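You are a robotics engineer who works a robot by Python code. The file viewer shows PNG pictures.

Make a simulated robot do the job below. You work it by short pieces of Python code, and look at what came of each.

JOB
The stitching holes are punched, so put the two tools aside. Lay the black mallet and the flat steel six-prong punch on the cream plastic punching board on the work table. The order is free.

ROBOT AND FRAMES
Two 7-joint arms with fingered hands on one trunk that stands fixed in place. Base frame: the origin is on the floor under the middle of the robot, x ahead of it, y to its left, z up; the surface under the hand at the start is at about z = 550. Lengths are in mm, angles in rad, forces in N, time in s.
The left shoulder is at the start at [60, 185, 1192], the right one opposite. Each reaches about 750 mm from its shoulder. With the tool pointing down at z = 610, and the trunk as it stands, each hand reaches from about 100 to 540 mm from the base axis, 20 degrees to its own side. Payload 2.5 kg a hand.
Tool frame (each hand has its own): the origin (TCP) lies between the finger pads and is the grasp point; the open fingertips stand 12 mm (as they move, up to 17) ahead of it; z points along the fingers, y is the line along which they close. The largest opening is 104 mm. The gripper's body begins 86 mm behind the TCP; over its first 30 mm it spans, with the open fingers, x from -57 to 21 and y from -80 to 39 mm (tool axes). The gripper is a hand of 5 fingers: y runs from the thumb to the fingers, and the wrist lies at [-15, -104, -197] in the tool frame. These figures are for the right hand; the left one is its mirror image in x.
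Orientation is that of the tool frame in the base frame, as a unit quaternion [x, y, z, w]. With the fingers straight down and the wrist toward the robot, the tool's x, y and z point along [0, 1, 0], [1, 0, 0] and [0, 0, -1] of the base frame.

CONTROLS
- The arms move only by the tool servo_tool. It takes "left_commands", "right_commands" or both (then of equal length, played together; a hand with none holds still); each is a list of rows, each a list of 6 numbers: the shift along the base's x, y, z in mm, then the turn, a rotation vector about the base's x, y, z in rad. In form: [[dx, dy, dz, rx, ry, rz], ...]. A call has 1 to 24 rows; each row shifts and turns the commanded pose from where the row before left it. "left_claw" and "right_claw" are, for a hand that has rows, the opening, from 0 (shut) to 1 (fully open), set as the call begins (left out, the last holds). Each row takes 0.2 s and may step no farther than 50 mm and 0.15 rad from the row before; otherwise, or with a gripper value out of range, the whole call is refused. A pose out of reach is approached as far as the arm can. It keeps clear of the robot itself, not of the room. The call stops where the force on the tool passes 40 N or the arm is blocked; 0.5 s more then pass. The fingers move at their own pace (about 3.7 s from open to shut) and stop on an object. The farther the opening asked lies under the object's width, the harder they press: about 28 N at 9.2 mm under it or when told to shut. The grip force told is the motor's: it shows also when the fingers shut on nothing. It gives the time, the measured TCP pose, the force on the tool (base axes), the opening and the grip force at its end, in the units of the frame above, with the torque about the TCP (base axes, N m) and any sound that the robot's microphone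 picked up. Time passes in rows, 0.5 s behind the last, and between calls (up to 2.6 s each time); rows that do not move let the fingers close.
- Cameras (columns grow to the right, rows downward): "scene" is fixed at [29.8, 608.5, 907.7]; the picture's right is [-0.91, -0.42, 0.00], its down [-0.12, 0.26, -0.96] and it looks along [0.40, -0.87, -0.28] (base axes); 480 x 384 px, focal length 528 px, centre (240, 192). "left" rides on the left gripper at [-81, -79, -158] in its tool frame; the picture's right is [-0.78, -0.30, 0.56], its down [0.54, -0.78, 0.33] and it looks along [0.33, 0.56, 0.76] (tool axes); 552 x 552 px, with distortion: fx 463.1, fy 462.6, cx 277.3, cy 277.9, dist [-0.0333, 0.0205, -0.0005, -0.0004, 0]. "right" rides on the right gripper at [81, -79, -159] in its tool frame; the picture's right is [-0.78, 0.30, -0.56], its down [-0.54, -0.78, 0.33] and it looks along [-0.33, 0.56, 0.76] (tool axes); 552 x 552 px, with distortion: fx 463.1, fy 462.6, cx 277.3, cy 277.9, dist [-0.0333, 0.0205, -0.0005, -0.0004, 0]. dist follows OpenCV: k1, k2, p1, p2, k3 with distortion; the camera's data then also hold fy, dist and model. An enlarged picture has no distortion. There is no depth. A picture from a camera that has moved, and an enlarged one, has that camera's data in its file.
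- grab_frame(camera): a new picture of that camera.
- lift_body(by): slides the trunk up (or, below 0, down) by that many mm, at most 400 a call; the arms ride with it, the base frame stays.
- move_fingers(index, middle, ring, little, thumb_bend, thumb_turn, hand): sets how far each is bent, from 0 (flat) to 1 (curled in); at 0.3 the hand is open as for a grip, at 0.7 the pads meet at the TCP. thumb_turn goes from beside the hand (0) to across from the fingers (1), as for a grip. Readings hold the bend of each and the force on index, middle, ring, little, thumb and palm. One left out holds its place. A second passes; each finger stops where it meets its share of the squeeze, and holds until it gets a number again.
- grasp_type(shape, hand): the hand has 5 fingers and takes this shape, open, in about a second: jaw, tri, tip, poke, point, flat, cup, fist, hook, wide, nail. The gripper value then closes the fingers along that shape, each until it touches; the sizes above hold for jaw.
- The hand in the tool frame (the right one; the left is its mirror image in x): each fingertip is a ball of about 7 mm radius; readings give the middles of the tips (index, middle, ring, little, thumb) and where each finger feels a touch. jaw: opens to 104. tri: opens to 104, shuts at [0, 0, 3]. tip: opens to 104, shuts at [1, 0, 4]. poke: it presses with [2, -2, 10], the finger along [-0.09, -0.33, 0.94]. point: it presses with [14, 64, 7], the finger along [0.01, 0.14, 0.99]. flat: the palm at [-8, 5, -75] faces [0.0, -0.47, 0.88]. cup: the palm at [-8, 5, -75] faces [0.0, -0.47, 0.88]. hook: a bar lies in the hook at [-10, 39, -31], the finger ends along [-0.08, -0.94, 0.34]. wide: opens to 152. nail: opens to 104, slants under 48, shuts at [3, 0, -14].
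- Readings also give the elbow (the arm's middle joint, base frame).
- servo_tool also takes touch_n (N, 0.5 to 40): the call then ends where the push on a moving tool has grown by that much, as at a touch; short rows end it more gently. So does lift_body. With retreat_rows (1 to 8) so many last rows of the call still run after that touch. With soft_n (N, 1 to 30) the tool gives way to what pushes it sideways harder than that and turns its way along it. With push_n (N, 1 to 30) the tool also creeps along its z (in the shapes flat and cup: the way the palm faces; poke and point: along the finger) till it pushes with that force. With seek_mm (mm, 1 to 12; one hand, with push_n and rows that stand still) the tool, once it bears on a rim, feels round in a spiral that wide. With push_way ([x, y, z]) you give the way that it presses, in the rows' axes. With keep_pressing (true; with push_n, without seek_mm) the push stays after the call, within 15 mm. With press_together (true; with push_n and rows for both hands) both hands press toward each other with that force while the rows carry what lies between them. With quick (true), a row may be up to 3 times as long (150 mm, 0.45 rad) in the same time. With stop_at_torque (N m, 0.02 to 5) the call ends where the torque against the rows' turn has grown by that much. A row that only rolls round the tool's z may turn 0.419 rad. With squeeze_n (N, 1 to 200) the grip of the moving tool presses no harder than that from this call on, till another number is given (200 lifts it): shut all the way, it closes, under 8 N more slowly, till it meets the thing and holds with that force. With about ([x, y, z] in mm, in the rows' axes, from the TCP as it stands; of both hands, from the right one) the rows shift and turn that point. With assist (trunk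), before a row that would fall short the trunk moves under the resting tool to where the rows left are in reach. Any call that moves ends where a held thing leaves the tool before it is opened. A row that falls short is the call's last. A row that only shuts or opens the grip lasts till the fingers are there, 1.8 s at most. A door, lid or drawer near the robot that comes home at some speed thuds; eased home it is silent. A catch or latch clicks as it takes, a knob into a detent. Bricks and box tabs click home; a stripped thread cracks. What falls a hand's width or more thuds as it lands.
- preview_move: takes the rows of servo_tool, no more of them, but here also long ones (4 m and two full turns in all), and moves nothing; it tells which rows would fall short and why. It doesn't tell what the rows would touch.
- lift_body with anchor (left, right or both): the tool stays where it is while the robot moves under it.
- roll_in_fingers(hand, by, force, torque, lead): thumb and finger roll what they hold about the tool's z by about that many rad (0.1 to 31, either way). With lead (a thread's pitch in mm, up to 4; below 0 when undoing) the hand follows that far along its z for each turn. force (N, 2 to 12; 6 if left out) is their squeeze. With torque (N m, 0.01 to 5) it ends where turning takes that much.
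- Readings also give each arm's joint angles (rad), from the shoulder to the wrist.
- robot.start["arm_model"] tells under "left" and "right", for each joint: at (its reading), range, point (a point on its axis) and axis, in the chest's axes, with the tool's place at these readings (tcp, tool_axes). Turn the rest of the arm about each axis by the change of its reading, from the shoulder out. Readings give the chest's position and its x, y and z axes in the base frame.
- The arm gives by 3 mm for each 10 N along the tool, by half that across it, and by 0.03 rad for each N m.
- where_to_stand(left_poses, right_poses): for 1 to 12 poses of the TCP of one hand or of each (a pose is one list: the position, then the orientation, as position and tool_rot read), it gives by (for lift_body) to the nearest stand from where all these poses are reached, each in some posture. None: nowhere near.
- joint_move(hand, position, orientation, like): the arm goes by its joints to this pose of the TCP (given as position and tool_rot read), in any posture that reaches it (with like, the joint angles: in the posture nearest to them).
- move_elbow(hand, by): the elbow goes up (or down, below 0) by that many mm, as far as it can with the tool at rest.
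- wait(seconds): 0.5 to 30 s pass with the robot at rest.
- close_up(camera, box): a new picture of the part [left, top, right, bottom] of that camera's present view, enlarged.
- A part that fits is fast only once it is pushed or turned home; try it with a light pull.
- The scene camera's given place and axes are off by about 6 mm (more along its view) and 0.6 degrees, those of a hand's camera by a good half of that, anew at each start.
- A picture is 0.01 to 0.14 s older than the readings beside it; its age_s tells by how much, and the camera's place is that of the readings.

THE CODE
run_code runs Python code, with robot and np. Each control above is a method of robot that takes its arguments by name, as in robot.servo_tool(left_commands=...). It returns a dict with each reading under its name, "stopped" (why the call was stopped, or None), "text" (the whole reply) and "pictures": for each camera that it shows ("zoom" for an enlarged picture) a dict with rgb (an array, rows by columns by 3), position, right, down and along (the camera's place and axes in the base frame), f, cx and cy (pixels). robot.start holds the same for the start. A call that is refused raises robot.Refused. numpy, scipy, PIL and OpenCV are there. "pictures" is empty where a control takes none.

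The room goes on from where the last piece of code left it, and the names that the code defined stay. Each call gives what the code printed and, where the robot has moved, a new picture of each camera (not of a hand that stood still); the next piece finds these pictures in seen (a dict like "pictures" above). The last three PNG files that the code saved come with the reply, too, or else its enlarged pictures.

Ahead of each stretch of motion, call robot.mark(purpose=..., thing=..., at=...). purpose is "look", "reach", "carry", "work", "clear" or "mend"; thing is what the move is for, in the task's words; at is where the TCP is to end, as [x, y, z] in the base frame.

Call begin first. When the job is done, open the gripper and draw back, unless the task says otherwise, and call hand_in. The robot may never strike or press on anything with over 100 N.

Request:
begin()

```text
The code runs in /workdir/runs/start0.
clock: 0.0
left_position: [481.3, 135.3, 745.2]
left_tool_rot: [0.707, 0.707, -0.001, 0.0]
left_contact_force: [-0.3, 0.4, -0.4]
left_wrist_torque: [-0.01, 0.0, 0.01]
left_finger_gap: 103.3
left_grip_force: 0.0
left_shape: jaw
left_bend: [0.3, 0.3, 0.3, 0.3, 0.3, 0.97]
left_finger forces: [0.1, 0.0, 0.0, 0.0, 0.0, 0.1]
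left_fingertips: [[-6.2, 58.2, 2.8], [11.6, 57.9, 3.1], [27.8, 59.9, 0.4], [43.0, 56.5, -19.3], [-0.1, -58.0, 1.5]]
left_joint angles: [0.222, 0.234, -0.398, 1.548, 0.04, -1.068, 0.438]
left_elbow: [136.5, 238.9, 938.3]
right_position: [355.4, -238.1, 712.1]
right_tool_rot: [0.707, 0.707, 0.0, -0.001]
right_contact_force: [0.1, 0.3, -0.5]
right_wrist_torque: [0.0, -0.02, -0.03]
right_finger_gap: 103.6
right_grip_force: 0.0
right_shape: jaw
right_bend: [0.3, 0.3, 0.3, 0.3, 0.3, 0.97]
right_finger forces: [0.1, 0.0, 0.0, 0.0, 0.0, 0.0]
right_fingertips: [[5.9, 57.6, 3.5], [-10.8, 59.2, 3.7], [-28.1, 58.9, 0.5], [-42.7, 57.7, -18.8], [0.2, -59.6, 2.1]]
right_joint angles: [-0.262, 0.686, -0.337, 1.855, 0.152, -0.789, 0.637]
right_elbow: [21.9, -352.2, 981.1]
trunk travel left (down, up): [-747.0, 103.0]
chest position: [3.6, -0.9, 1192.8]
chest axes: [[1.0, -0.0002, -0.0024], [0.0002, 1.0, 0.0007], [0.0024, -0.0007, 1.0]]
at 0 s; pictures: scene, right, left
```

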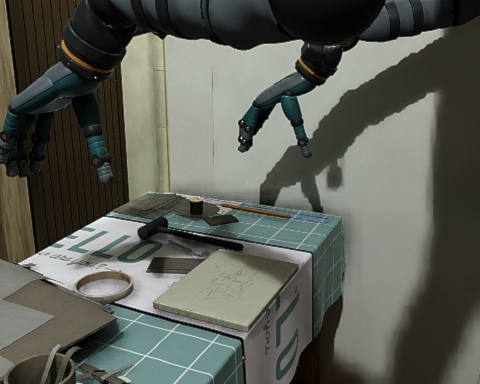

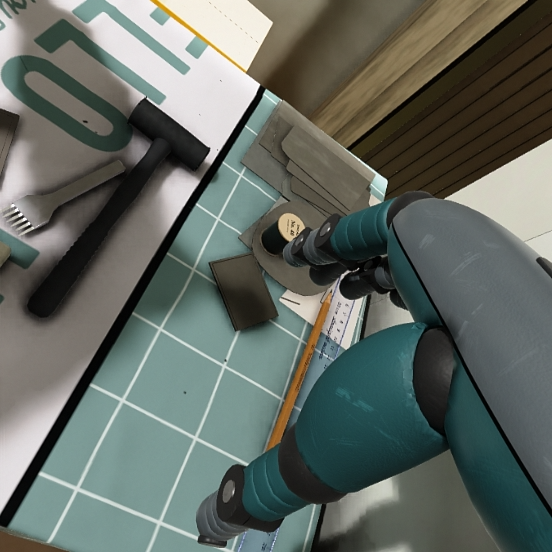

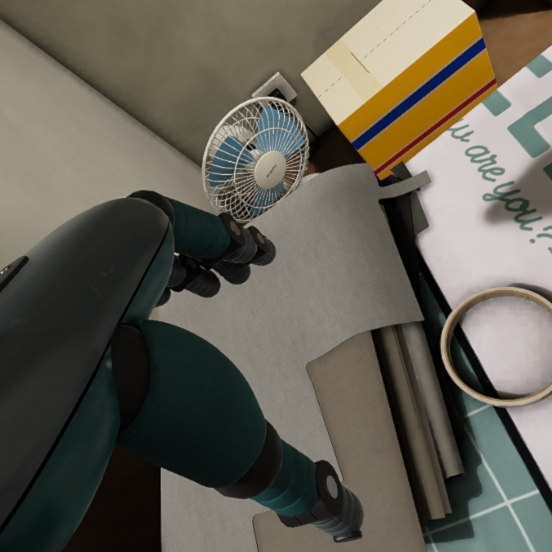

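```python
from PIL import Image
S=robot.start
print(S.keys())
for k,p in S['pictures'].items():
    print(k,{a:b for a,b in p.items() if a!='rgb'})
print(S['arm_model'])
z1=robot.close_up(camera='scene',box=[120,180,320,340])
z2=robot.close_up(camera='right',box=[0,80,250,330])
for n,z in (('z1',z1),('z2',z2)):
    p=z['pictures']['zoom']; print({a:b for a,b in p.items() if a!='rgb'},p['rgb'].shape)
    Image.fromarray(p['rgb']).save(n+'.png')
```

```text
dict_keys(['stopped', 'text', 'clock', 'left_position', 'left_tool_rot', 'left_contact_force', 'left_wrist_torque', 'left_finger_gap', 'left_grip_force', 'left_shape', 'left_bend', 'left_finger forces', 'left_fingertips', 'left_joint angles', 'left_elbow', 'right_position', 'right_tool_rot', 'right_contact_force', 'right_wrist_torque', 'right_finger_gap', 'right_grip_force', 'right_shape', 'right_bend', 'right_finger forces', 'right_fingertips', 'right_joint angles', 'right_elbow', 'trunk travel left (down, up)', 'chest position', 'chest axes', 'pictures', 'arm_model'])
scene {'position': array([ 29.8, 608.5, 907.7]), 'right': array([-0.9089, -0.417 ,  0.    ]), 'down': array([-0.1182,  0.2577, -0.959 ]), 'along': array([ 0.3999, -0.8716, -0.2835]), 'f': 527.5, 'cx': 240.0, 'cy': 192.0, 'age_s': 0.044}
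right {'position': array([ 278.6, -158.7,  870.4]), 'right': array([ 0.2971, -0.7759,  0.5566]), 'down': array([-0.7773, -0.5351, -0.3309]), 'along': array([ 0.5546, -0.3344, -0.7619]), 'f': 463.1, 'cx': 277.3, 'cy': 277.9, 'fy': 462.6, 'dist': array([-0.0333,  0.0205, -0.0005, -0.0004,  0.    ]), 'model': 'radial', 'age_s': 0.038}
left {'position': array([403.2,  53.3, 903.6]), 'right': array([-0.2978, -0.7752, -0.5571]), 'down': array([-0.7771,  0.5359, -0.3303]), 'along': array([ 0.5546,  0.3345, -0.762 ]), 'f': 463.1, 'cx': 277.3, 'cy': 277.9, 'fy': 462.6, 'dist': array([-0.0333,  0.0205, -0.0005, -0.0004,  0.    ]), 'model': 'radial', 'age_s': 0.037}
{'left': {'at': [0.22166, 0.23387, -0.39846, 1.54881, 0.03944, -1.06814, 0.43843], 'range': [[-1.15192, 2.96706], [-0.40143, 2.56563], [-2.56563, 2.56563], [0.03491, 2.51327], [-2.86234, 2.86234], [-2.00713, 2.00713], [-3.00197, 3.00197]], 'point': [[57.1, 125.6, 0.0], [57.1, 185.8, 0.0], [74.6, 204.5, -76.9], [133.8, 240.7, -253.8], [213.1, 215.1, -265.0], [373.2, 150.5, -248.3], [406.4, 150.5, -292.1]], 'axis': [[0.0, -1.0, 0.0007], [0.975, 0.0001, 0.2222], [-0.2161, -0.2312, 0.9486], [-0.3309, -0.8967, -0.2939], [-0.9231, 0.3722, -0.0964], [-0.3383, -0.9055, -0.2562], [-0.6048, 0.0006, 0.7964]], 'slides': [False, False, False, False, False, False, False], 'tcp': [478.3, 135.4, -445.1], 'tool_axes': [[0.0002, 1.0, -0.0006], [1.0, -0.0002, 0.0037], [0.0037, -0.0006, -1.0]]}, 'right': {'at': [-0.26093, 0.68539, -0.33702, 1.85459, 0.15184, -0.78924, 0.63722], 'range': [[-1.15192, 2.96706], [-0.40143, 2.56563], [-2.56563, 2.56563], [0.03491, 2.51327], [-2.86234, 2.86234], [-2.00713, 2.00713], [-3.00197, 3.00197]], 'point': [[57.1, -124.0, 0.2], [57.1, -184.2, 0.2], [41.1, -235.5, -60.4], [20.8, -350.1, -210.6], [93.7, -326.3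, -245.1], [246.2, -253.0, -282.7], [279.5, -253.0, -326.5]], 'axis': [[0.0, -1.0, 0.0007], [-0.9668, 0.0002, 0.2557], [-0.198, -0.6334, -0.748], [0.4724, -0.7303, 0.4934], [0.88, 0.4228, -0.2165], [0.4746, -0.803, 0.3604], [0.6046, -0.0002, -0.7965]], 'slides': [False, False, False, False, False, False, False], 'tcp': [351.4, -238.1, -479.6], 'tool_axes': [[-0.0009, 1.0, -0.0009], [1.0, 0.0009, 0.0035], [0.0035, -0.0009, -1.0]]}}
{'position': array([ 29.8, 608.5, 907.7]), 'right': array([-0.9089, -0.417 ,  0.    ]), 'down': array([-0.1182,  0.2577, -0.959 ]), 'along': array([ 0.3999, -0.8716, -0.2835]), 'f': 1266.0, 'cx': 288.0, 'cy': 28.8, 'age_s': 0.044} (384, 480, 3)
{'position': array([ 278.6, -158.7,  870.4]), 'right': array([ 0.2971, -0.7759,  0.5566]), 'down': array([-0.7773, -0.5351, -0.3309]), 'along': array([ 0.5546, -0.3344, -0.7619]), 'f': 1010.1, 'cx': 611.4, 'cy': 436.8, 'age_s': 0.038} (552, 552, 3)
at 0 s; pictures: z1.png, z2.png
```

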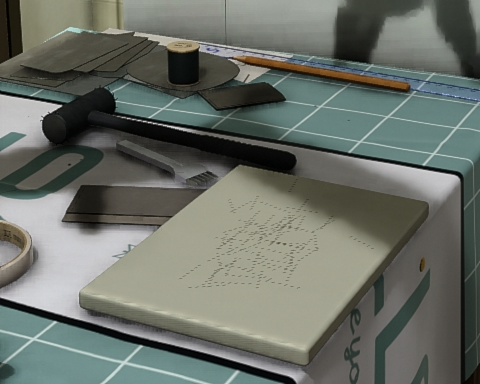

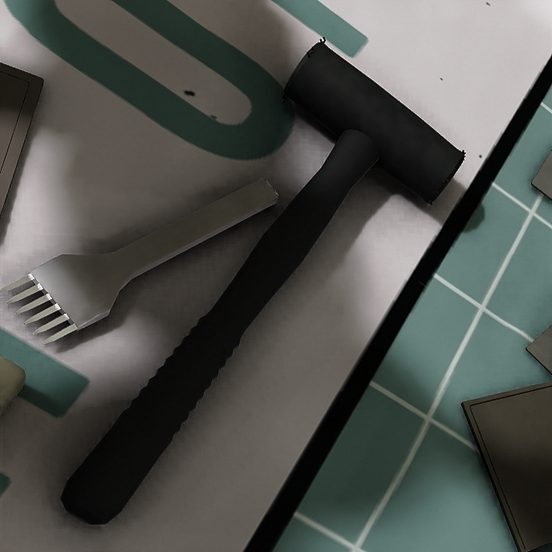

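```python
import cv2
from scipy.spatial.transform import Rotation as Rot
def Kmat(p):
    return np.array([[p['f'],0,p['cx']],[0,p.get('fy',p['f']),p['cy']],[0,0,1.]])
def ray(p,u,v):
    d=p.get('dist',None)
    if d is None: x=(u-p['cx'])/p['f']; y=(v-p['cy'])/p.get('fy',p['f'])
    else: x,y=cv2.undistortPoints(np.array([[[u,v]]],float),Kmat(p),np.array(d))[0,0]
    r=np.array(p['along'])+x*np.array(p['right'])+y*np.array(p['down'])
    return np.array(p['position'],float), r/np.linalg.norm(r)
def onz(p,u,v,z):
    o,r=ray(p,u,v); return o+r*(z-o[2])/r[2]
def proj(p,P):
    P=np.atleast_2d(P).astype(float)-p['position']
    c=np.stack([P@p['right'],P@p['down'],P@p['along']],1)
    x=c[:,0]/c[:,2]; y=c[:,1]/c[:,2]
    d=p.get('dist',None)
    if d is not None:
        r2=x*x+y*y; k=1+d[0]*r2+d[1]*r2*r2
        x,y=x*k+2*d[2]*x*y+d[3]*(r2+2*x*x), y*k+d[2]*(r2+2*y*y)+2*d[3]*x*y
    return np.stack([x*p['f']+p['cx'],y*p.get('fy',p['f'])+p['cy']],1)
def tri(*obs):
    A=np.zeros((3,3));b=np.zeros(3);L=[]
    for p,u,v in obs:
        o,r=ray(p,u,v);M=np.eye(3)-np.outer(r,r);A+=M;b+=M@o;L.append((o,M))
    X=np.linalg.solve(A,b)
    return X.round(1),[round(float(np.linalg.norm(M@(X-o))),1) for o,M in L]
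def ortho(p,z,xr=(150,650),yr=(-350,200),s=2,grid=50,gain=1):
    xs=np.arange(xr[1],xr[0],-1/s); ys=np.arange(yr[1],yr[0],-1/s)
    X,Y=np.meshgrid(xs,ys,indexing='ij')
    uv=proj(p,np.stack([X.ravel(),Y.ravel(),np.full(X.size,z)],1)).astype(np.float32)
    im=cv2.remap(p['rgb'],uv[:,0].reshape(X.shape),uv[:,1].reshape(X.shape),cv2.INTER_CUBIC)
    if gain!=1: im=(255*(im/255.)**(1/gain)).astype(np.uint8)
    im=np.ascontiguousarray(im)
    for x in range(int(np.ceil(xr[0]/grid))*grid,xr[1],grid):
        r=int((xr[1]-x)*s); cv2.line(im,(0,r),(im.shape[1],r),(255,60,60),1); cv2.putText(im,str(x),(2,r-2),0,0.4,(255,255,0),1)
    for y in range(int(np.ceil(yr[0]/grid))*grid,yr[1],grid):
        c=int((yr[1]-y)*s); cv2.line(im,(c,0),(c,im.shape[0]),(255,60,60),1); cv2.putText(im,str(y),(c+2,12),0,0.4,(255,255,0),1)
    return im
P0=S['pictures']; Z1=z1['pictures']['zoom']; Z2=z2['pictures']['zoom']
Image.fromarray(ortho(P0['right'],550,gain=1.3)).save('o1.png')
Image.fromarray(ortho(Z1,550,gain=1.3)).save('o2.png')
Image.fromarray(ortho(P0['left'],550,gain=1.3)).save('o3.png')
print('spool top',tri((Z1,183,47),(P0['right'],290,226)))
print('butt',tri((Z1,293,161),(Z2,88,505)))
print('punch end',tri((Z1,120,143),(Z2,270,192)))
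for uv in [(80,293),(309,350),(429,203),(240,165)]: print(onz(Z1,*uv,562).round())
```

```text
spool top (array([ 532. , -274.2,  593.1]), [0.5, 0.5])
butt (array([ 376.1, -150.3,  564.1]), [1.9, 1.9])
punch end (array([ 509.2, -138. ,  559.1]), [0.6, 0.6])
[405.  73. 562.]
[263.  75. 562.]
[ 265. -126.  562.]
[ 407. -132.  562.]
at 0 s; pictures: o1.png, o2.png, o3.png
```

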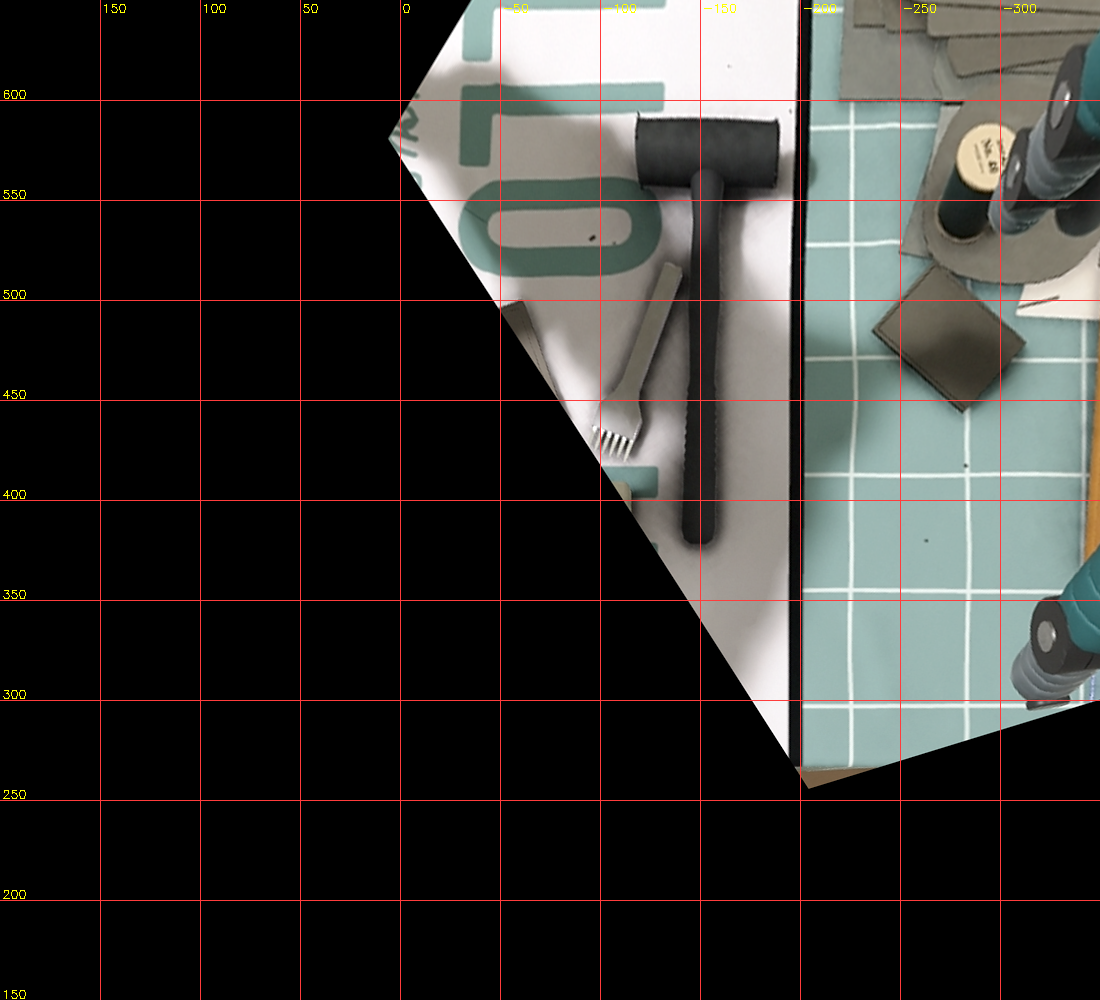

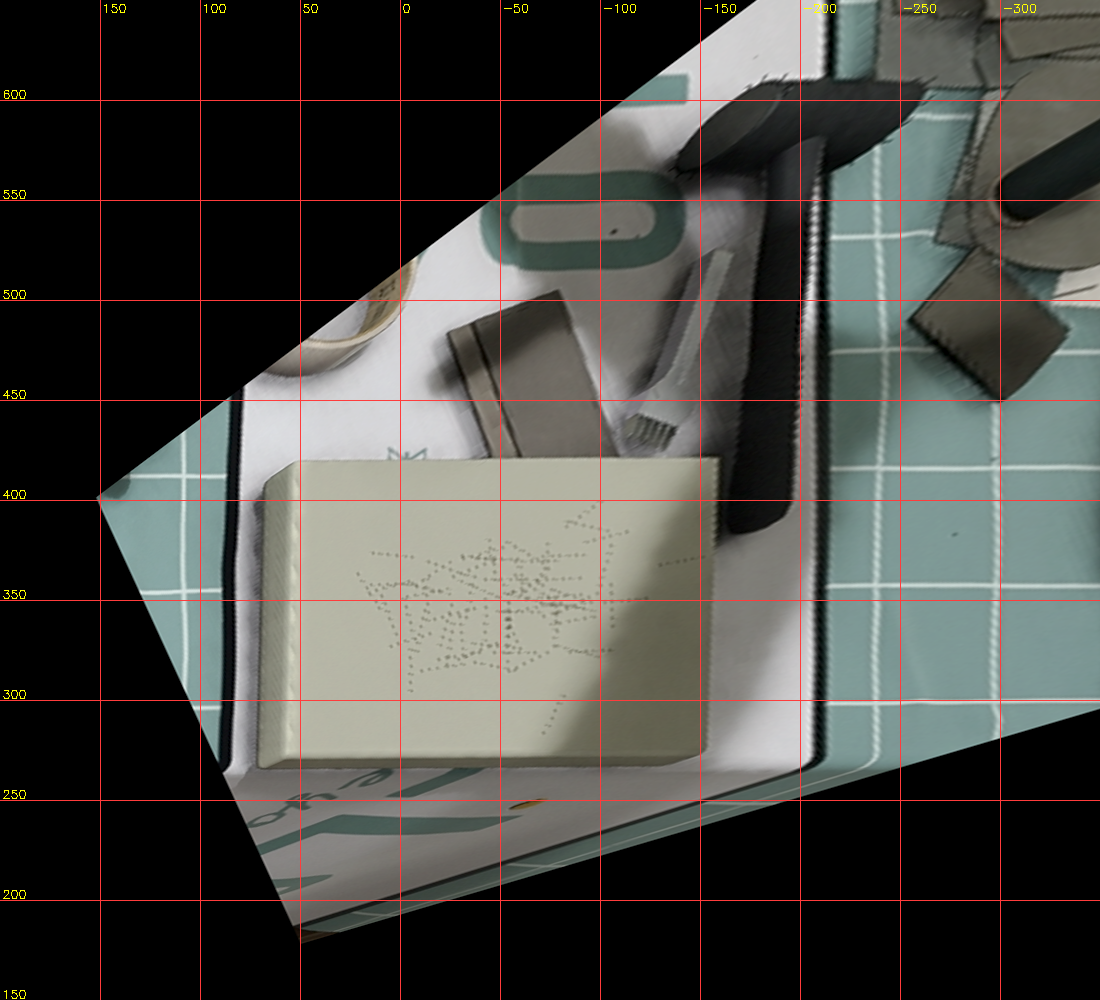

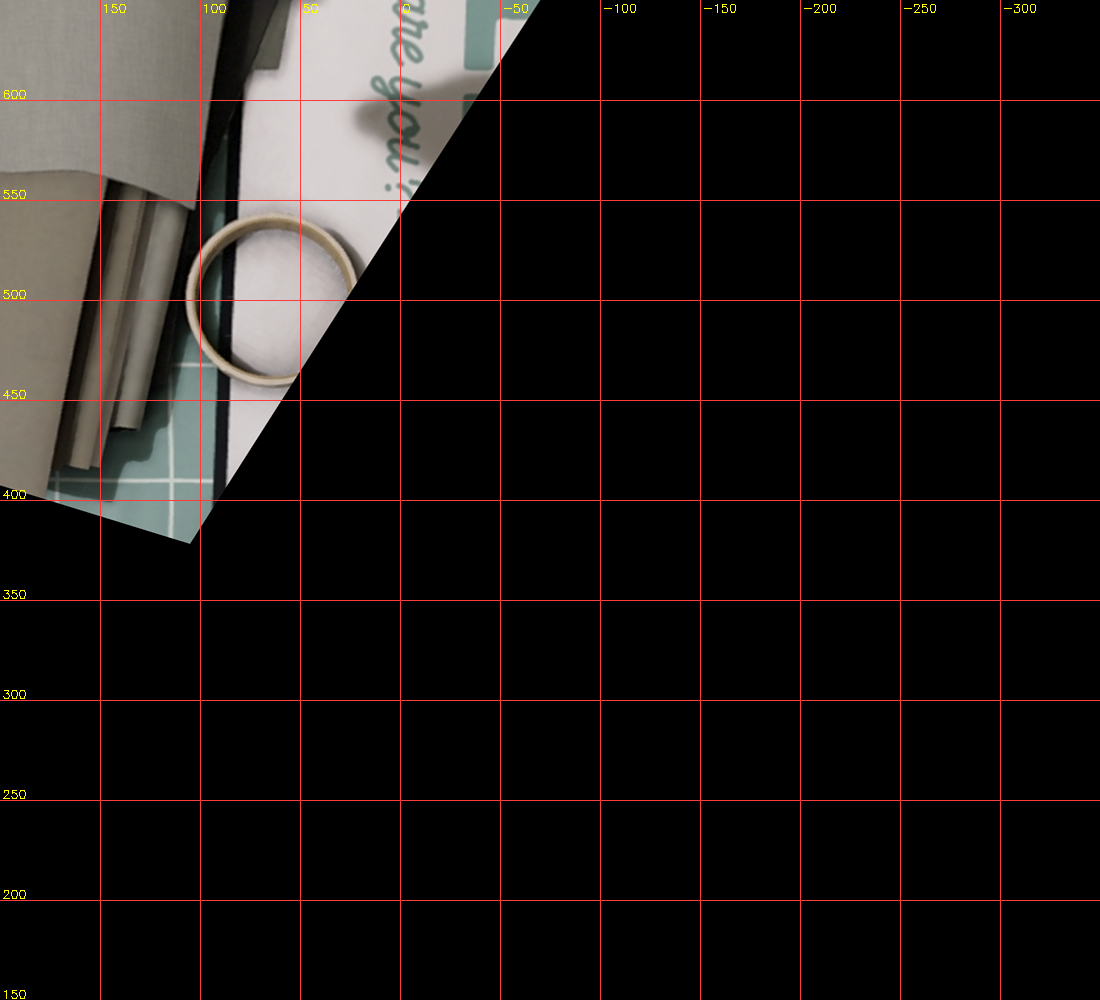

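```python
def cu(cam,box,name=None,g=1.4,up=2):
    p=robot.close_up(camera=cam,box=box)['pictures']['zoom']
    if name:
        im=(255*(p['rgb']/255.)**(1/g)).astype(np.uint8)
        Image.fromarray(cv2.resize(im,None,fx=up,fy=up,interpolation=cv2.INTER_CUBIC)).save(name+'.png')
    return p
A1=cu('scene',[130,200,210,264],'a1',1.7)
A2=cu('scene',[170,210,250,274],'a2',1.7)
A3=cu('right',[0,120,150,270],'a3',1.5)
```

```text
at 0 s; pictures: a1.png, a2.png, a3.png
```

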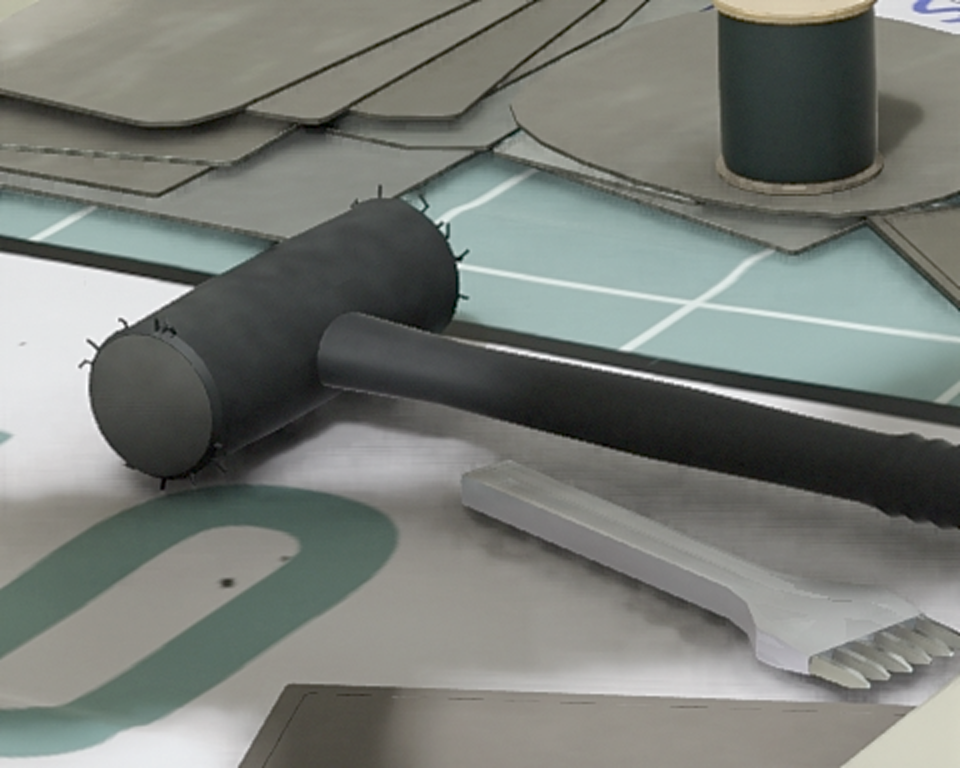

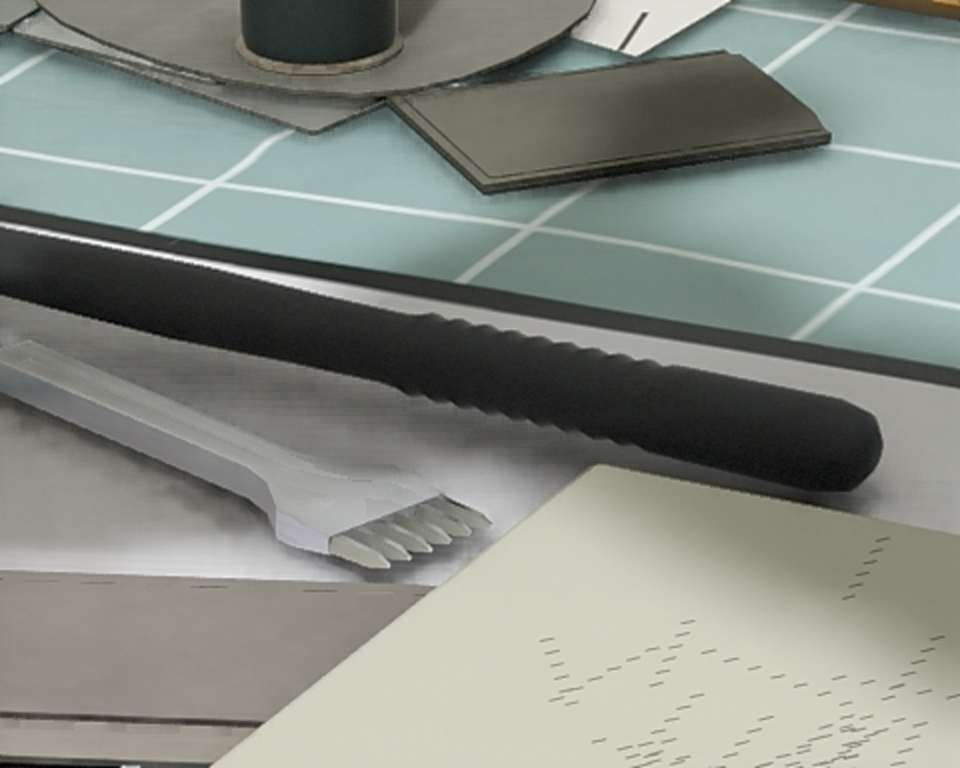

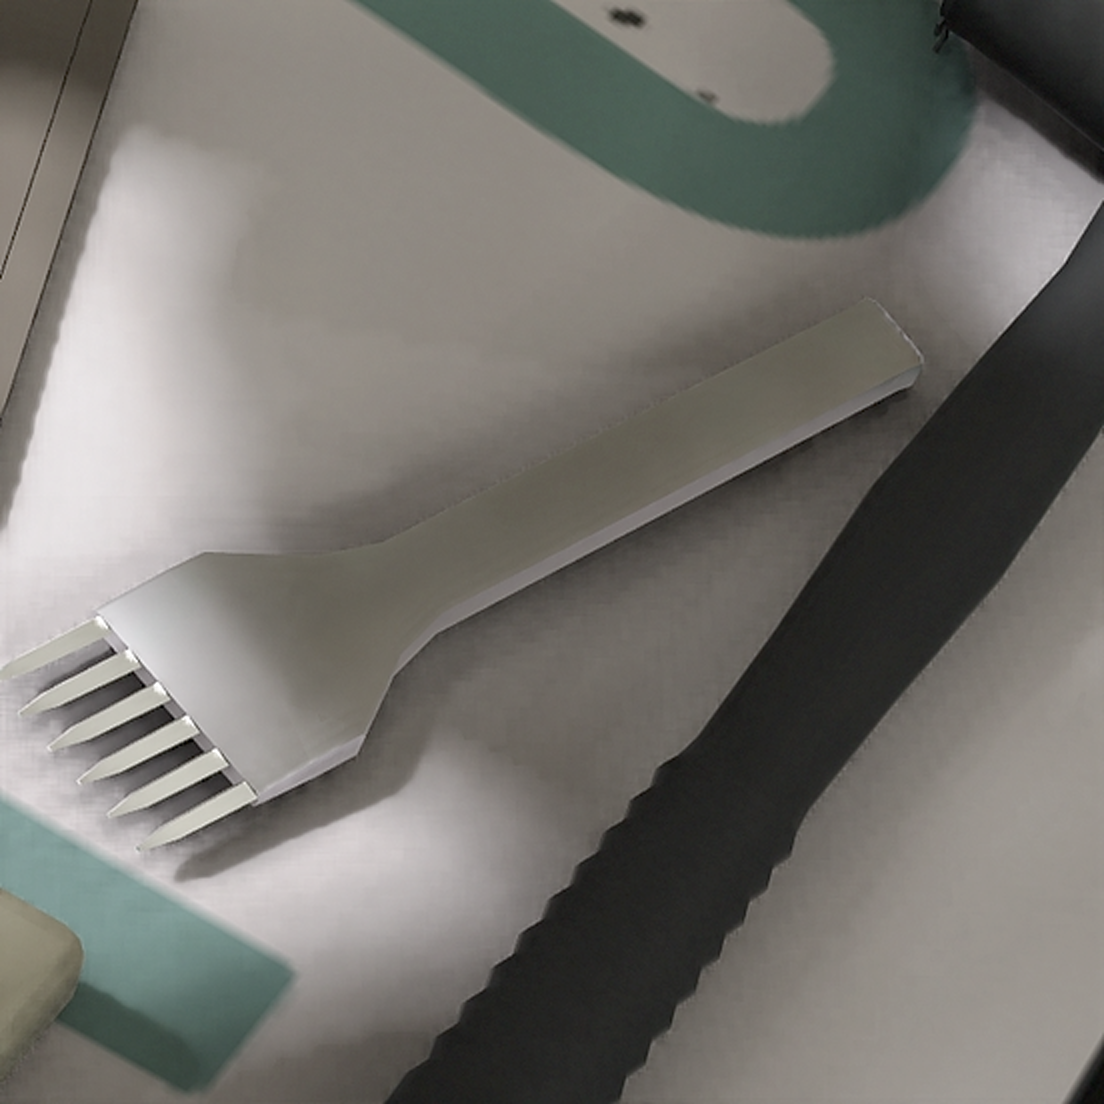

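```python
from scipy.optimize import least_squares
# table marks: (scene pic,u,v),(right pic,u,v)
def o2w(c,r): return np.array([650-r/2,200-c/2,550.])
pairs=[(onz(A1,226/2,582/2,550),onz(A3,626/2,17/2,550)),
       (onz(A1,285/2,558/2,550),onz(A3,707/2,97/2,550)),
       (o2w(954,535),o2w(926,540)),(o2w(879,586),o2w(852,591)),(o2w(877,703),o2w(851,706)),(o2w(996,586),o2w(968,592)),(o2w(996,703),o2w(968,706)),(o2w(883,351),o2w(855,358)),(o2w(756,57),o2w(729,66))]
C=P0['scene']['position']
def corr(p,x):
    R=Rot.from_rotvec(x[:3]).as_matrix(); q=dict(p)
    for k in('right','down','along'): q[k]=R@p[k]
    q['position']=p['position']+x[3:]; return q
def res(x):
    q=corr(P0['scene'],x); r=[]
    for a,b in pairs: r+=list((proj(q,b)-proj(P0['scene'],a))[0]/0.4)
    return np.r_[r,x[:3]/0.01,x[3:]/6]
sol=least_squares(res,np.zeros(6)); xs=sol.x; print(xs.round(4),sol.fun.round(1))
a1,a2,zz=corr(A1,xs),corr(A2,xs),corr(Z1,xs)
print('punch end L top',tri((a1,463/2,474/2),(A3,868/2,298/2)))
print('punch end R top',tri((a1,510/2,460/2),(A3,922/2,360/2)))
print('punch sh L',tri((a1,809/2,657/2),(A3,97/2,610/2)))
print('punch sh R',tri((a1,922/2,614/2),(A3,256/2,793/2)))
print('prong R',tri((a2,492/2,523/2),(A3,139/2,850/2)))
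print('board corner',tri((a2,596/2,464/2),(A3,72/2,935/2)))
print('butt',tri((a2,880/2,445/2),(Z2,80,518)))
print('head L face',tri((a1,152/2,405/2),(Z2,304,67)))
print('neck top',tri((a1,352/2,313/2),(Z2,360,131)))
for uv in [(80,293),(309,350),(429,203),(240,165)]: print(onz(zz,*uv,562).round())
for uv in [(80,309),(307,366)]: print('bottom',onz(zz,*uv,550).round())
Image.fromarray(ortho(Z2,563,(350,600),(-230,-50),4,10,1.6)).save('o1.png')
Image.fromarray(ortho(Z2,556,(350,600),(-230,-50),4,10,1.6)).save('o2.png')
```

```text
[ 5.8000e-03  4.0000e-04  2.1000e-03 -8.6680e-01  2.7355e+00  1.8112e+00] [ 0.2 -0.4 -0.1 -0.4 -0.1 -0.   0.2  0.3 -0.3  0.   0.9 -0.1 -0.3 -0.2
 -0.1  0.3 -0.5  0.5  0.6  0.   0.2 -0.1  0.5  0.3]
punch end L top (array([ 513.9, -133. ,  556.1]), [0.1, 0.1])
punch end R top (array([ 510.9, -141.1,  556. ]), [0.4, 0.4])
punch sh L (array([435.1, -97.4, 554.8]), [0.1, 0.1])
punch sh R (array([ 427.8, -117.3,  554.8]), [0.0, 0.0])
prong R (array([ 417.5, -112.7,  554. ]), [0.0, 0.0])
board corner (array([ 402.4, -114.7,  565. ]), [0.4, 0.4])
butt (array([ 374.9, -149.9,  559.1]), [0.3, 0.3])
head L face (array([ 561.5, -121.9,  563.6]), [0.5, 0.5])
neck top (array([ 545.1, -151.2,  571.2]), [0.9, 0.9])
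[403.  81. 562.]
[262.  82. 562.]
[ 264. -115.  562.]
[ 404. -121.  562.]
bottom [406.  78. 550.]
bottom [264.  79. 550.]
at 0 s; pictures: o1.png, o2.png
```

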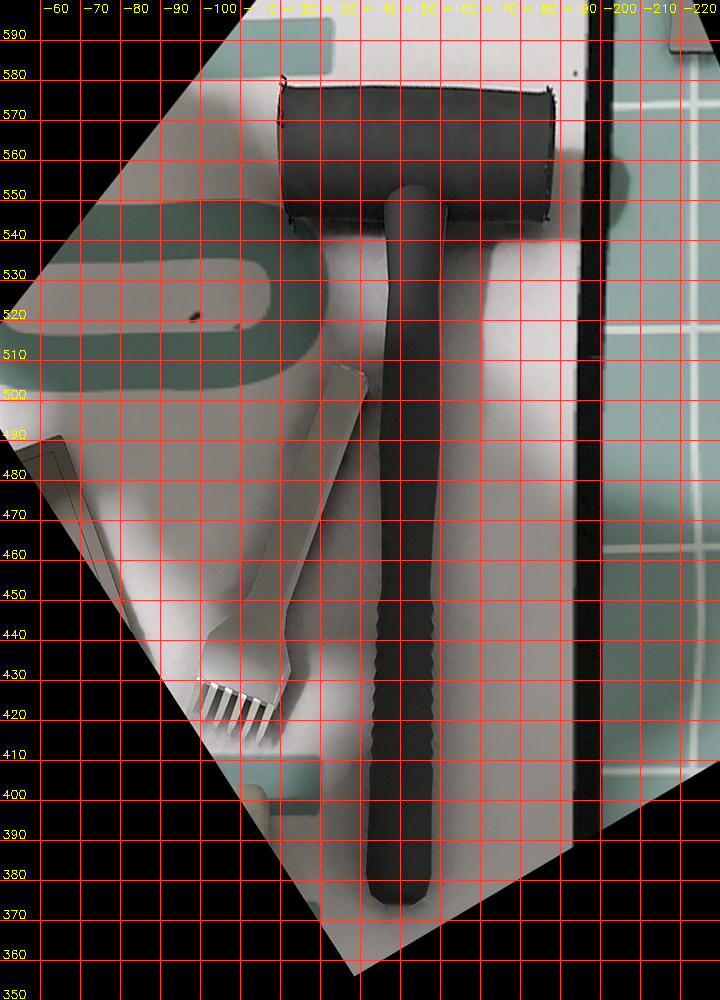

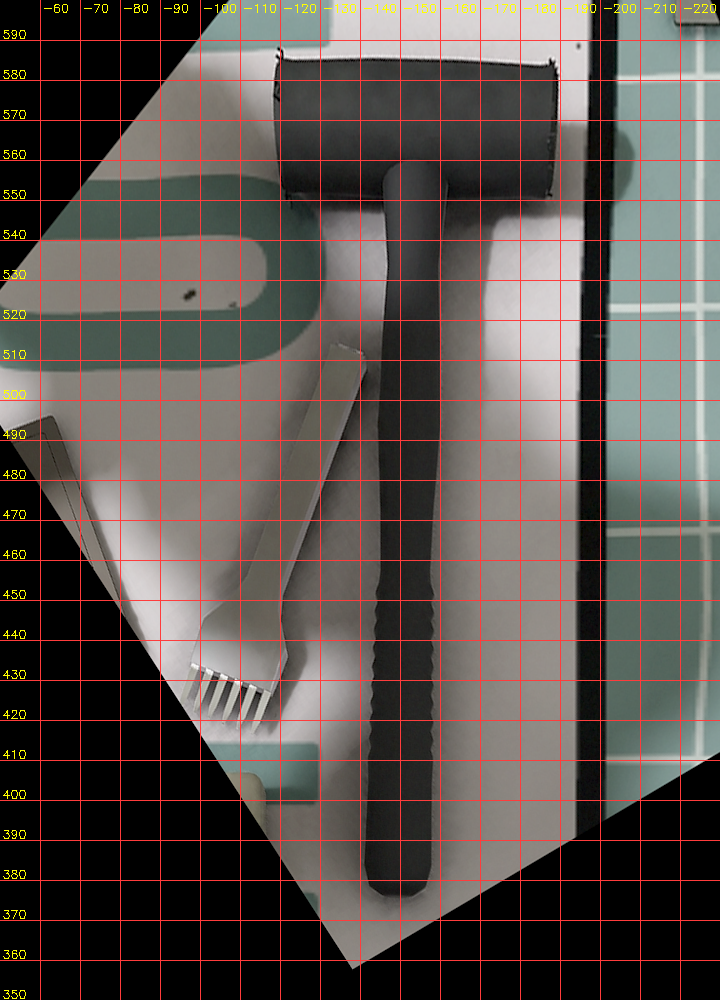

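```python
R0=Rot.from_matrix(np.array([[0,1,0],[1,0,0],[0,0,-1.]]).T)
def Ry(deg): return Rot.from_euler('z',deg,degrees=True)*R0
def pose(p,deg): return list(map(float,p))+list(map(float,Ry(deg).as_quat()))
for nm,ps in dict(head=[pose([562,-134,565],-1.4)],handle=[pose([526,-153,565],88.6)],place=[pose([342,66,580],62)],punch=[pose([464,-119,548],70)],pplace=[pose([368,-55,562],0)],
   all=[pose([562,-134,560],-1.4),pose([342,66,580],62),pose([342,66,640],62),pose([464,-119,545],70),pose([368,-55,562],0)]).items():
    print(nm,robot.where_to_stand(right_poses=ps)['text'])
B1=cu('right',[170,440,280,550],'a1',1.5)
B2=cu('scene',[220,80,330,168],'a2',1.5)
B3=cu('scene',[145,225,305,353],'a3',1.2)
```

```text
head by: -300.0
handle by: -400.0
place by: -200.0
punch by: -300.0
pplace by: -100.0
all by: -400.0
at 0 s; pictures: scene, a1.png, a2.png, a3.png
```

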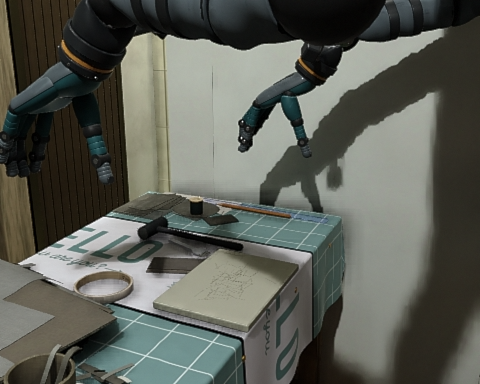

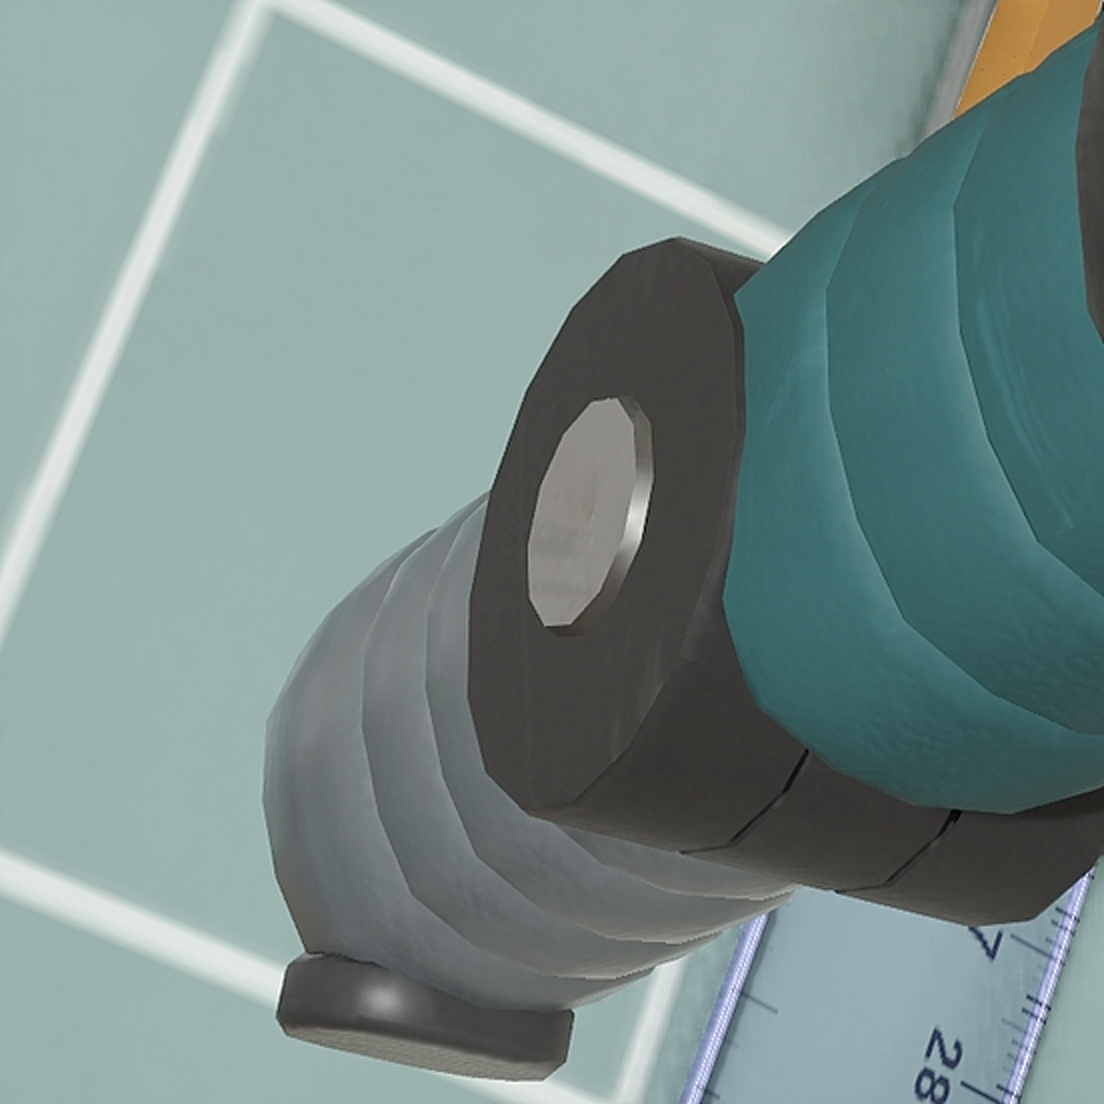

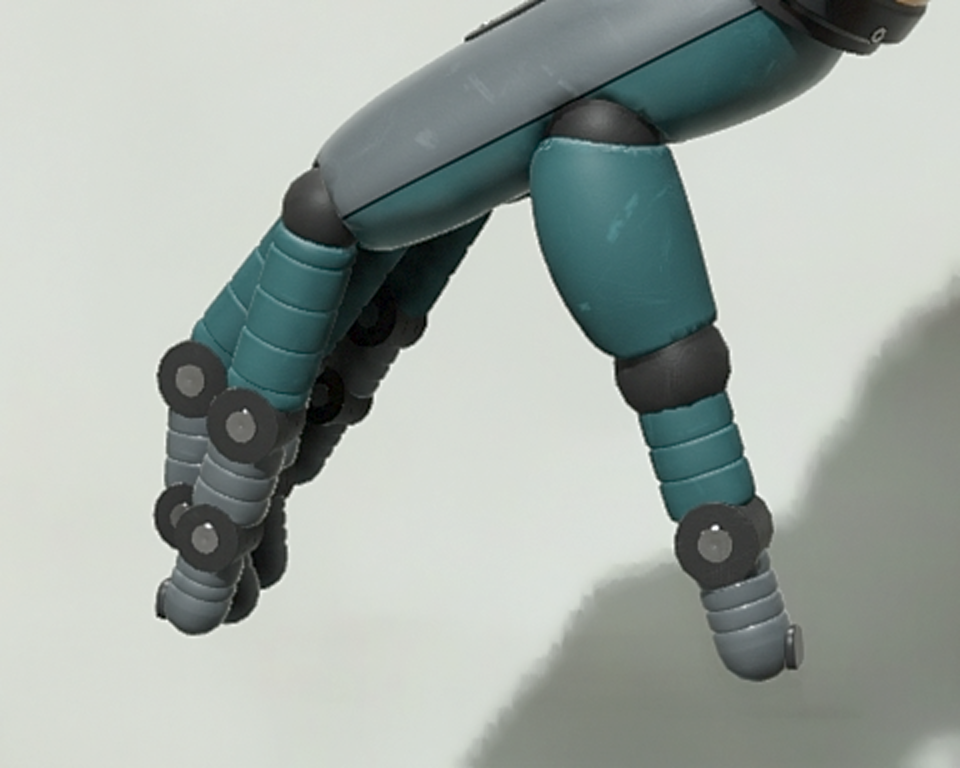

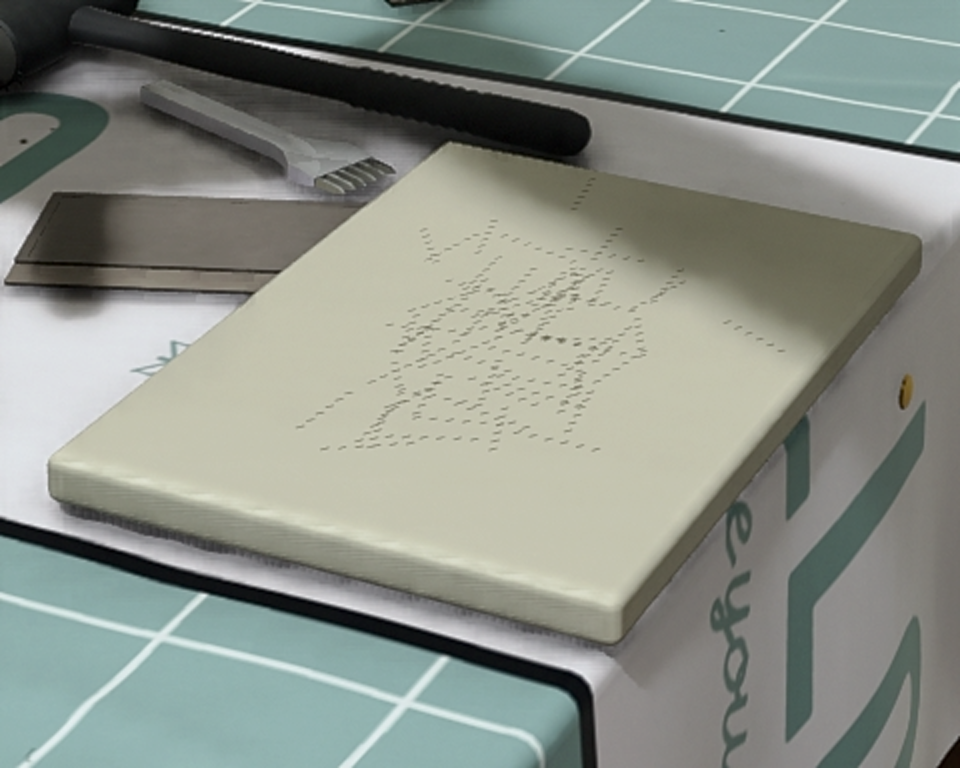

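```python
AM=S['arm_model']
def fk(q,hand='right'):
    m=AM[hand];R=np.eye(3);t=np.zeros(3);pts=[]
    for i in range(7):
        p=np.array(m['point'][i]);a=np.array(m['axis'][i]);a=a/np.linalg.norm(a)
        pts.append(R@p+t)
        Ri=Rot.from_rotvec(a*(q[i]-m['at'][i])).as_matrix()
        t=t+R@(p-Ri@p);R=R@Ri
    return R@np.array(m['tcp'])+t,R@np.array(m['tool_axes']).T,np.array(pts)
def ik(p,Rt,dz,hand='right',q0=None):
    m=AM[hand];rg=np.array(m['range']);ch=np.array(S['chest position'])+[0,0,dz]
    q0=np.array(m['at']) if q0 is None else q0
    def f(q):
        t,R,_=fk(q,hand)
        return np.r_[t+ch-p,200*(Rot.from_matrix(R)*Rt.inv()).as_rotvec(),0.5*(q-q0)]
    s=least_squares(f,q0,bounds=(rg[:,0]+.03,rg[:,1]-.03))
    return s.x.round(2),round(np.linalg.norm(s.fun[:6]),1),(fk(s.x,hand)[2][3]+ch).round()
for dz in(-130,-200,-250,-300):
    print(dz)
    for nm,p,d in[('head',[562,-134,565],-1.4),('handle',[526,-153,565],88.6),('place',[342,66,580],62),('placeup',[342,66,630],62),('punch',[464,-119,545],70),('pp',[368,-55,562],0)]:
        print('  ',nm,*ik(np.array(p),Ry(d),dz))
    print('   left',*ik(np.array(S['left_position']),Ry(0),dz,'left'))
print(robot.preview_move(right_commands=[[207,104,-80,0,0,0],[0,0,-67,0,0,0]])['text'])
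b3=corr(B3,xs)
for z in (562,564,565):
    print(z,[onz(b3,u/2,v/2,z)[:2].round().tolist() for u,v in[(46,460),(620,607),(923,234),(448,140)]])
print([onz(b3,u/2,v/2,550)[:2].round().tolist() for u,v in[(48,500),(618,647),(921,271)]])
```

```text
-130
   head [ 0.58  0.11 -0.51  0.8   0.09 -0.7   0.47] 0.0 [ 224. -206.  848.]
   handle [ 0.92  0.13 -0.12  0.15  0.89 -1.13 -1.97] 29.9 [ 286. -217.  916.]
   place [ 0.28  0.23 -0.96  1.53  0.49 -0.88 -0.22] 0.0 [ 145. -230.  810.]
   placeup [ 0.3   0.25 -0.93  1.72  0.48 -1.06 -0.15] 0.0 [ 151. -236.  813.]
   punch [ 0.5   0.2  -0.31  0.79  1.02 -1.06 -1.43] 0.0 [ 206. -233.  840.]
   pp [-0.09  0.15 -0.6   1.67 -0.35 -1.    0.74] 0.0 [  55. -214.  794.]
   left [ 0.36  0.26 -0.35  1.89  0.14 -1.54  0.41] 0.0 [172. 248. 824.]
-200
   head [ 0.55  0.2  -0.5   1.17  0.14 -1.    0.47] 0.0 [ 216. -230.  776.]
   handle [ 1.04  0.13  0.03  0.15  0.7  -1.33 -1.89] 6.1 [ 302. -221.  876.]
   place [ 0.32  0.25 -0.92  1.79  0.49 -1.13 -0.13] 0.0 [ 155. -237.  745.]
   placeup [ 0.38  0.25 -0.89  1.93  0.52 -1.3  -0.06] 0.0 [ 171. -237.  751.]
   punch [ 0.47  0.35 -0.42  1.18  1.06 -1.19 -1.12] 0.0 [ 193. -271.  773.]
   pp [-0.06  0.19 -0.62  1.94 -0.28 -1.27  0.68] 0.0 [  62. -224.  725.]
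   left [ 0.52  0.25 -0.32  1.98  0.2  -1.78  0.4 ] 0.0 [209. 245. 774.]
-250
   head [ 0.58  0.24 -0.49  1.33  0.18 -1.18  0.47] 0.0 [ 221. -240.  732.]
   handle [ 0.94  0.2  -0.2   0.56  0.93 -1.53 -1.65] 0.0 [ 287. -235.  803.]
   place [ 0.38  0.25 -0.89  1.93  0.52 -1.3  -0.06] 0.0 [ 171. -237.  701.]
   placeup [ 0.47  0.23 -0.87  2.03  0.58 -1.46  0.02] 0.0 [ 193. -231.  711.]
   punch [ 0.49  0.42 -0.44  1.36  1.08 -1.29 -0.97] 0.0 [ 195. -288.  732.]
   pp [ 0.    0.2  -0.64  2.1  -0.23 -1.47  0.65] 0.0 [  79. -226.  676.]
   left [ 0.66  0.23 -0.31  2.    0.24 -1.94  0.4 ] 0.0 [239. 240. 747.]
-300
   head [ 0.64  0.26 -0.48  1.45  0.22 -1.34  0.46] 0.0 [ 232. -246.  693.]
   handle [ 0.93  0.26 -0.27  0.78  1.02 -1.65 -1.49] 0.0 [ 283. -250.  753.]
   place [ 0.47  0.23 -0.87  2.03  0.58 -1.46  0.02] 0.0 [ 193. -231.  661.]
   placeup [ 0.58  0.19 -0.83  2.1   0.65 -1.61  0.1 ] 0.0 [ 220. -222.  677.]
   punch [ 0.54  0.47 -0.43  1.5   1.11 -1.39 -0.84] 0.0 [ 203. -300.  694.]
   pp [ 0.1   0.18 -0.65  2.22 -0.19 -1.68  0.63] 0.0 [ 105. -223.  629.]
   left [ 0.92  0.43 -0.49  1.98  0.55 -1.98  0.65] 0.0 [270. 288. 755.]
right hand would fall short: row 1, 2 (row 1: the arm is stretched; short by 18.0 mm and 0.0 rad; the last pose is in reach with the trunk moved by -150.0 mm; with assist the robot looks for a place from which the rows are in reach)
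right fingertips at the last pose, as now bent (base frame): [[619.0, -129.0, 561.0], [620.0, -146.0, 560.0], [620.0, -163.0, 564.0], [618.0, -178.0, 583.0], [502.0, -135.0, 562.0]]
562 [[405.0, 80.0], [262.0, 83.0], [264.0, -117.0], [406.0, -122.0]]
564 [[403.0, 83.0], [261.0, 86.0], [263.0, -113.0], [404.0, -118.0]]
565 [[402.0, 85.0], [260.0, 88.0], [262.0, -111.0], [403.0, -116.0]]
[[407.0, 77.0], [264.0, 79.0], [265.0, -120.0]]
at 0 s; pictures: scene
```

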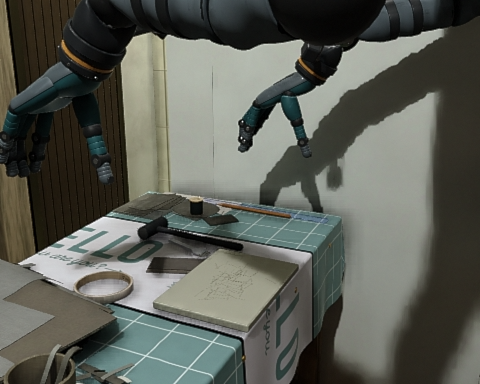

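```python
last=None
def show(r):
    global last; last=r
    print('stopped:',r['stopped'])
    print('\n'.join(l for l in r['text'].split('\n') if not l.startswith('left_') and not l.startswith('chest axes')))
def cur(): return np.array(last['right_position'],float),Rot.from_quat(last['right_tool_rot'])
def rows_from(P,Rs):
    return [list(map(float,np.r_[P[i+1]-P[i],(Rs[i+1]*Rs[i].inv()).as_rotvec()])) for i in range(len(P)-1)]
def bez(ctrl,t):
    c=[np.array(x,float) for x in ctrl]
    while len(c)>1: c=[(1-t)*a+t*b for a,b in zip(c[:-1],c[1:])]
    return c[0]
def path(ctrl,Ra,Rb,n,rspan=(0,1)):
    ts=np.linspace(0,1,n+1); ts=0.35*ts+0.65*(3*ts**2-2*ts**3)
    w=(Rb*Ra.inv()).as_rotvec()
    return rows_from([bez(ctrl,t) for t in ts],[Rot.from_rotvec(w*np.clip((t-rspan[0])/(rspan[1]-rspan[0]),0,1))*Ra for t in ts])
robot.mark(purpose='reach',thing='black mallet',at=[561,-134,566])
r=robot.lift_body(by=-180,anchor='both'); show(r); print(r['left_position'])
if not r['stopped']:
    r=robot.grasp_type(shape='tri',hand='right'); last=r
    p,R=cur()
    rows=path([p,[520,-150,700],[561,-134,620]],R,Ry(-1.4),12)
    pv=robot.preview_move(right_commands=rows); print(pv['text'])
    if 'fall short' not in pv['text']:
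        r=robot.servo_tool(right_commands=rows,right_claw=0.45); show(r)
```

```text
stopped: the arm was blocked (no touch is felt); the commanded pose is now the measured one
clock: 1.7
right_position: [355.2, -238.6, 712.8]
right_tool_rot: [0.707, 0.707, 0.0, -0.001]
right_contact_force: [0.0, 0.5, 0.1]
right_wrist_torque: [0.02, 0.01, 0.02]
right_finger_gap: 103.6
right_grip_force: 0.1
right_shape: jaw
right_bend: [0.3, 0.3, 0.3, 0.3, 0.3, 0.97]
right_finger forces: [0.0, 0.1, 0.1, 0.0, 0.0, 0.0]
right_fingertips: [[5.9, 57.6, 3.5], [-10.8, 59.2, 3.7], [-28.1, 58.9, 0.5], [-42.7, 57.7, -18.8], [0.2, -59.6, 2.1]]
right_joint angles: [-0.283, 0.768, -0.283, 2.039, 0.22, -0.932, 0.66]
right_elbow: [19.9, -368.0, 952.4]
the right forearm leant on something, up to 16 N
trunk travel left (down, up): [-700.0, 150.0]
chest position: [3.5, -0.1, 1145.4]
stops so far: 1
stopped: the arm was blocked (no touch is felt); the commanded pose is now the measured one
[482.0, 134.5, 759.0]
at 2 s; pictures: scene, left
```

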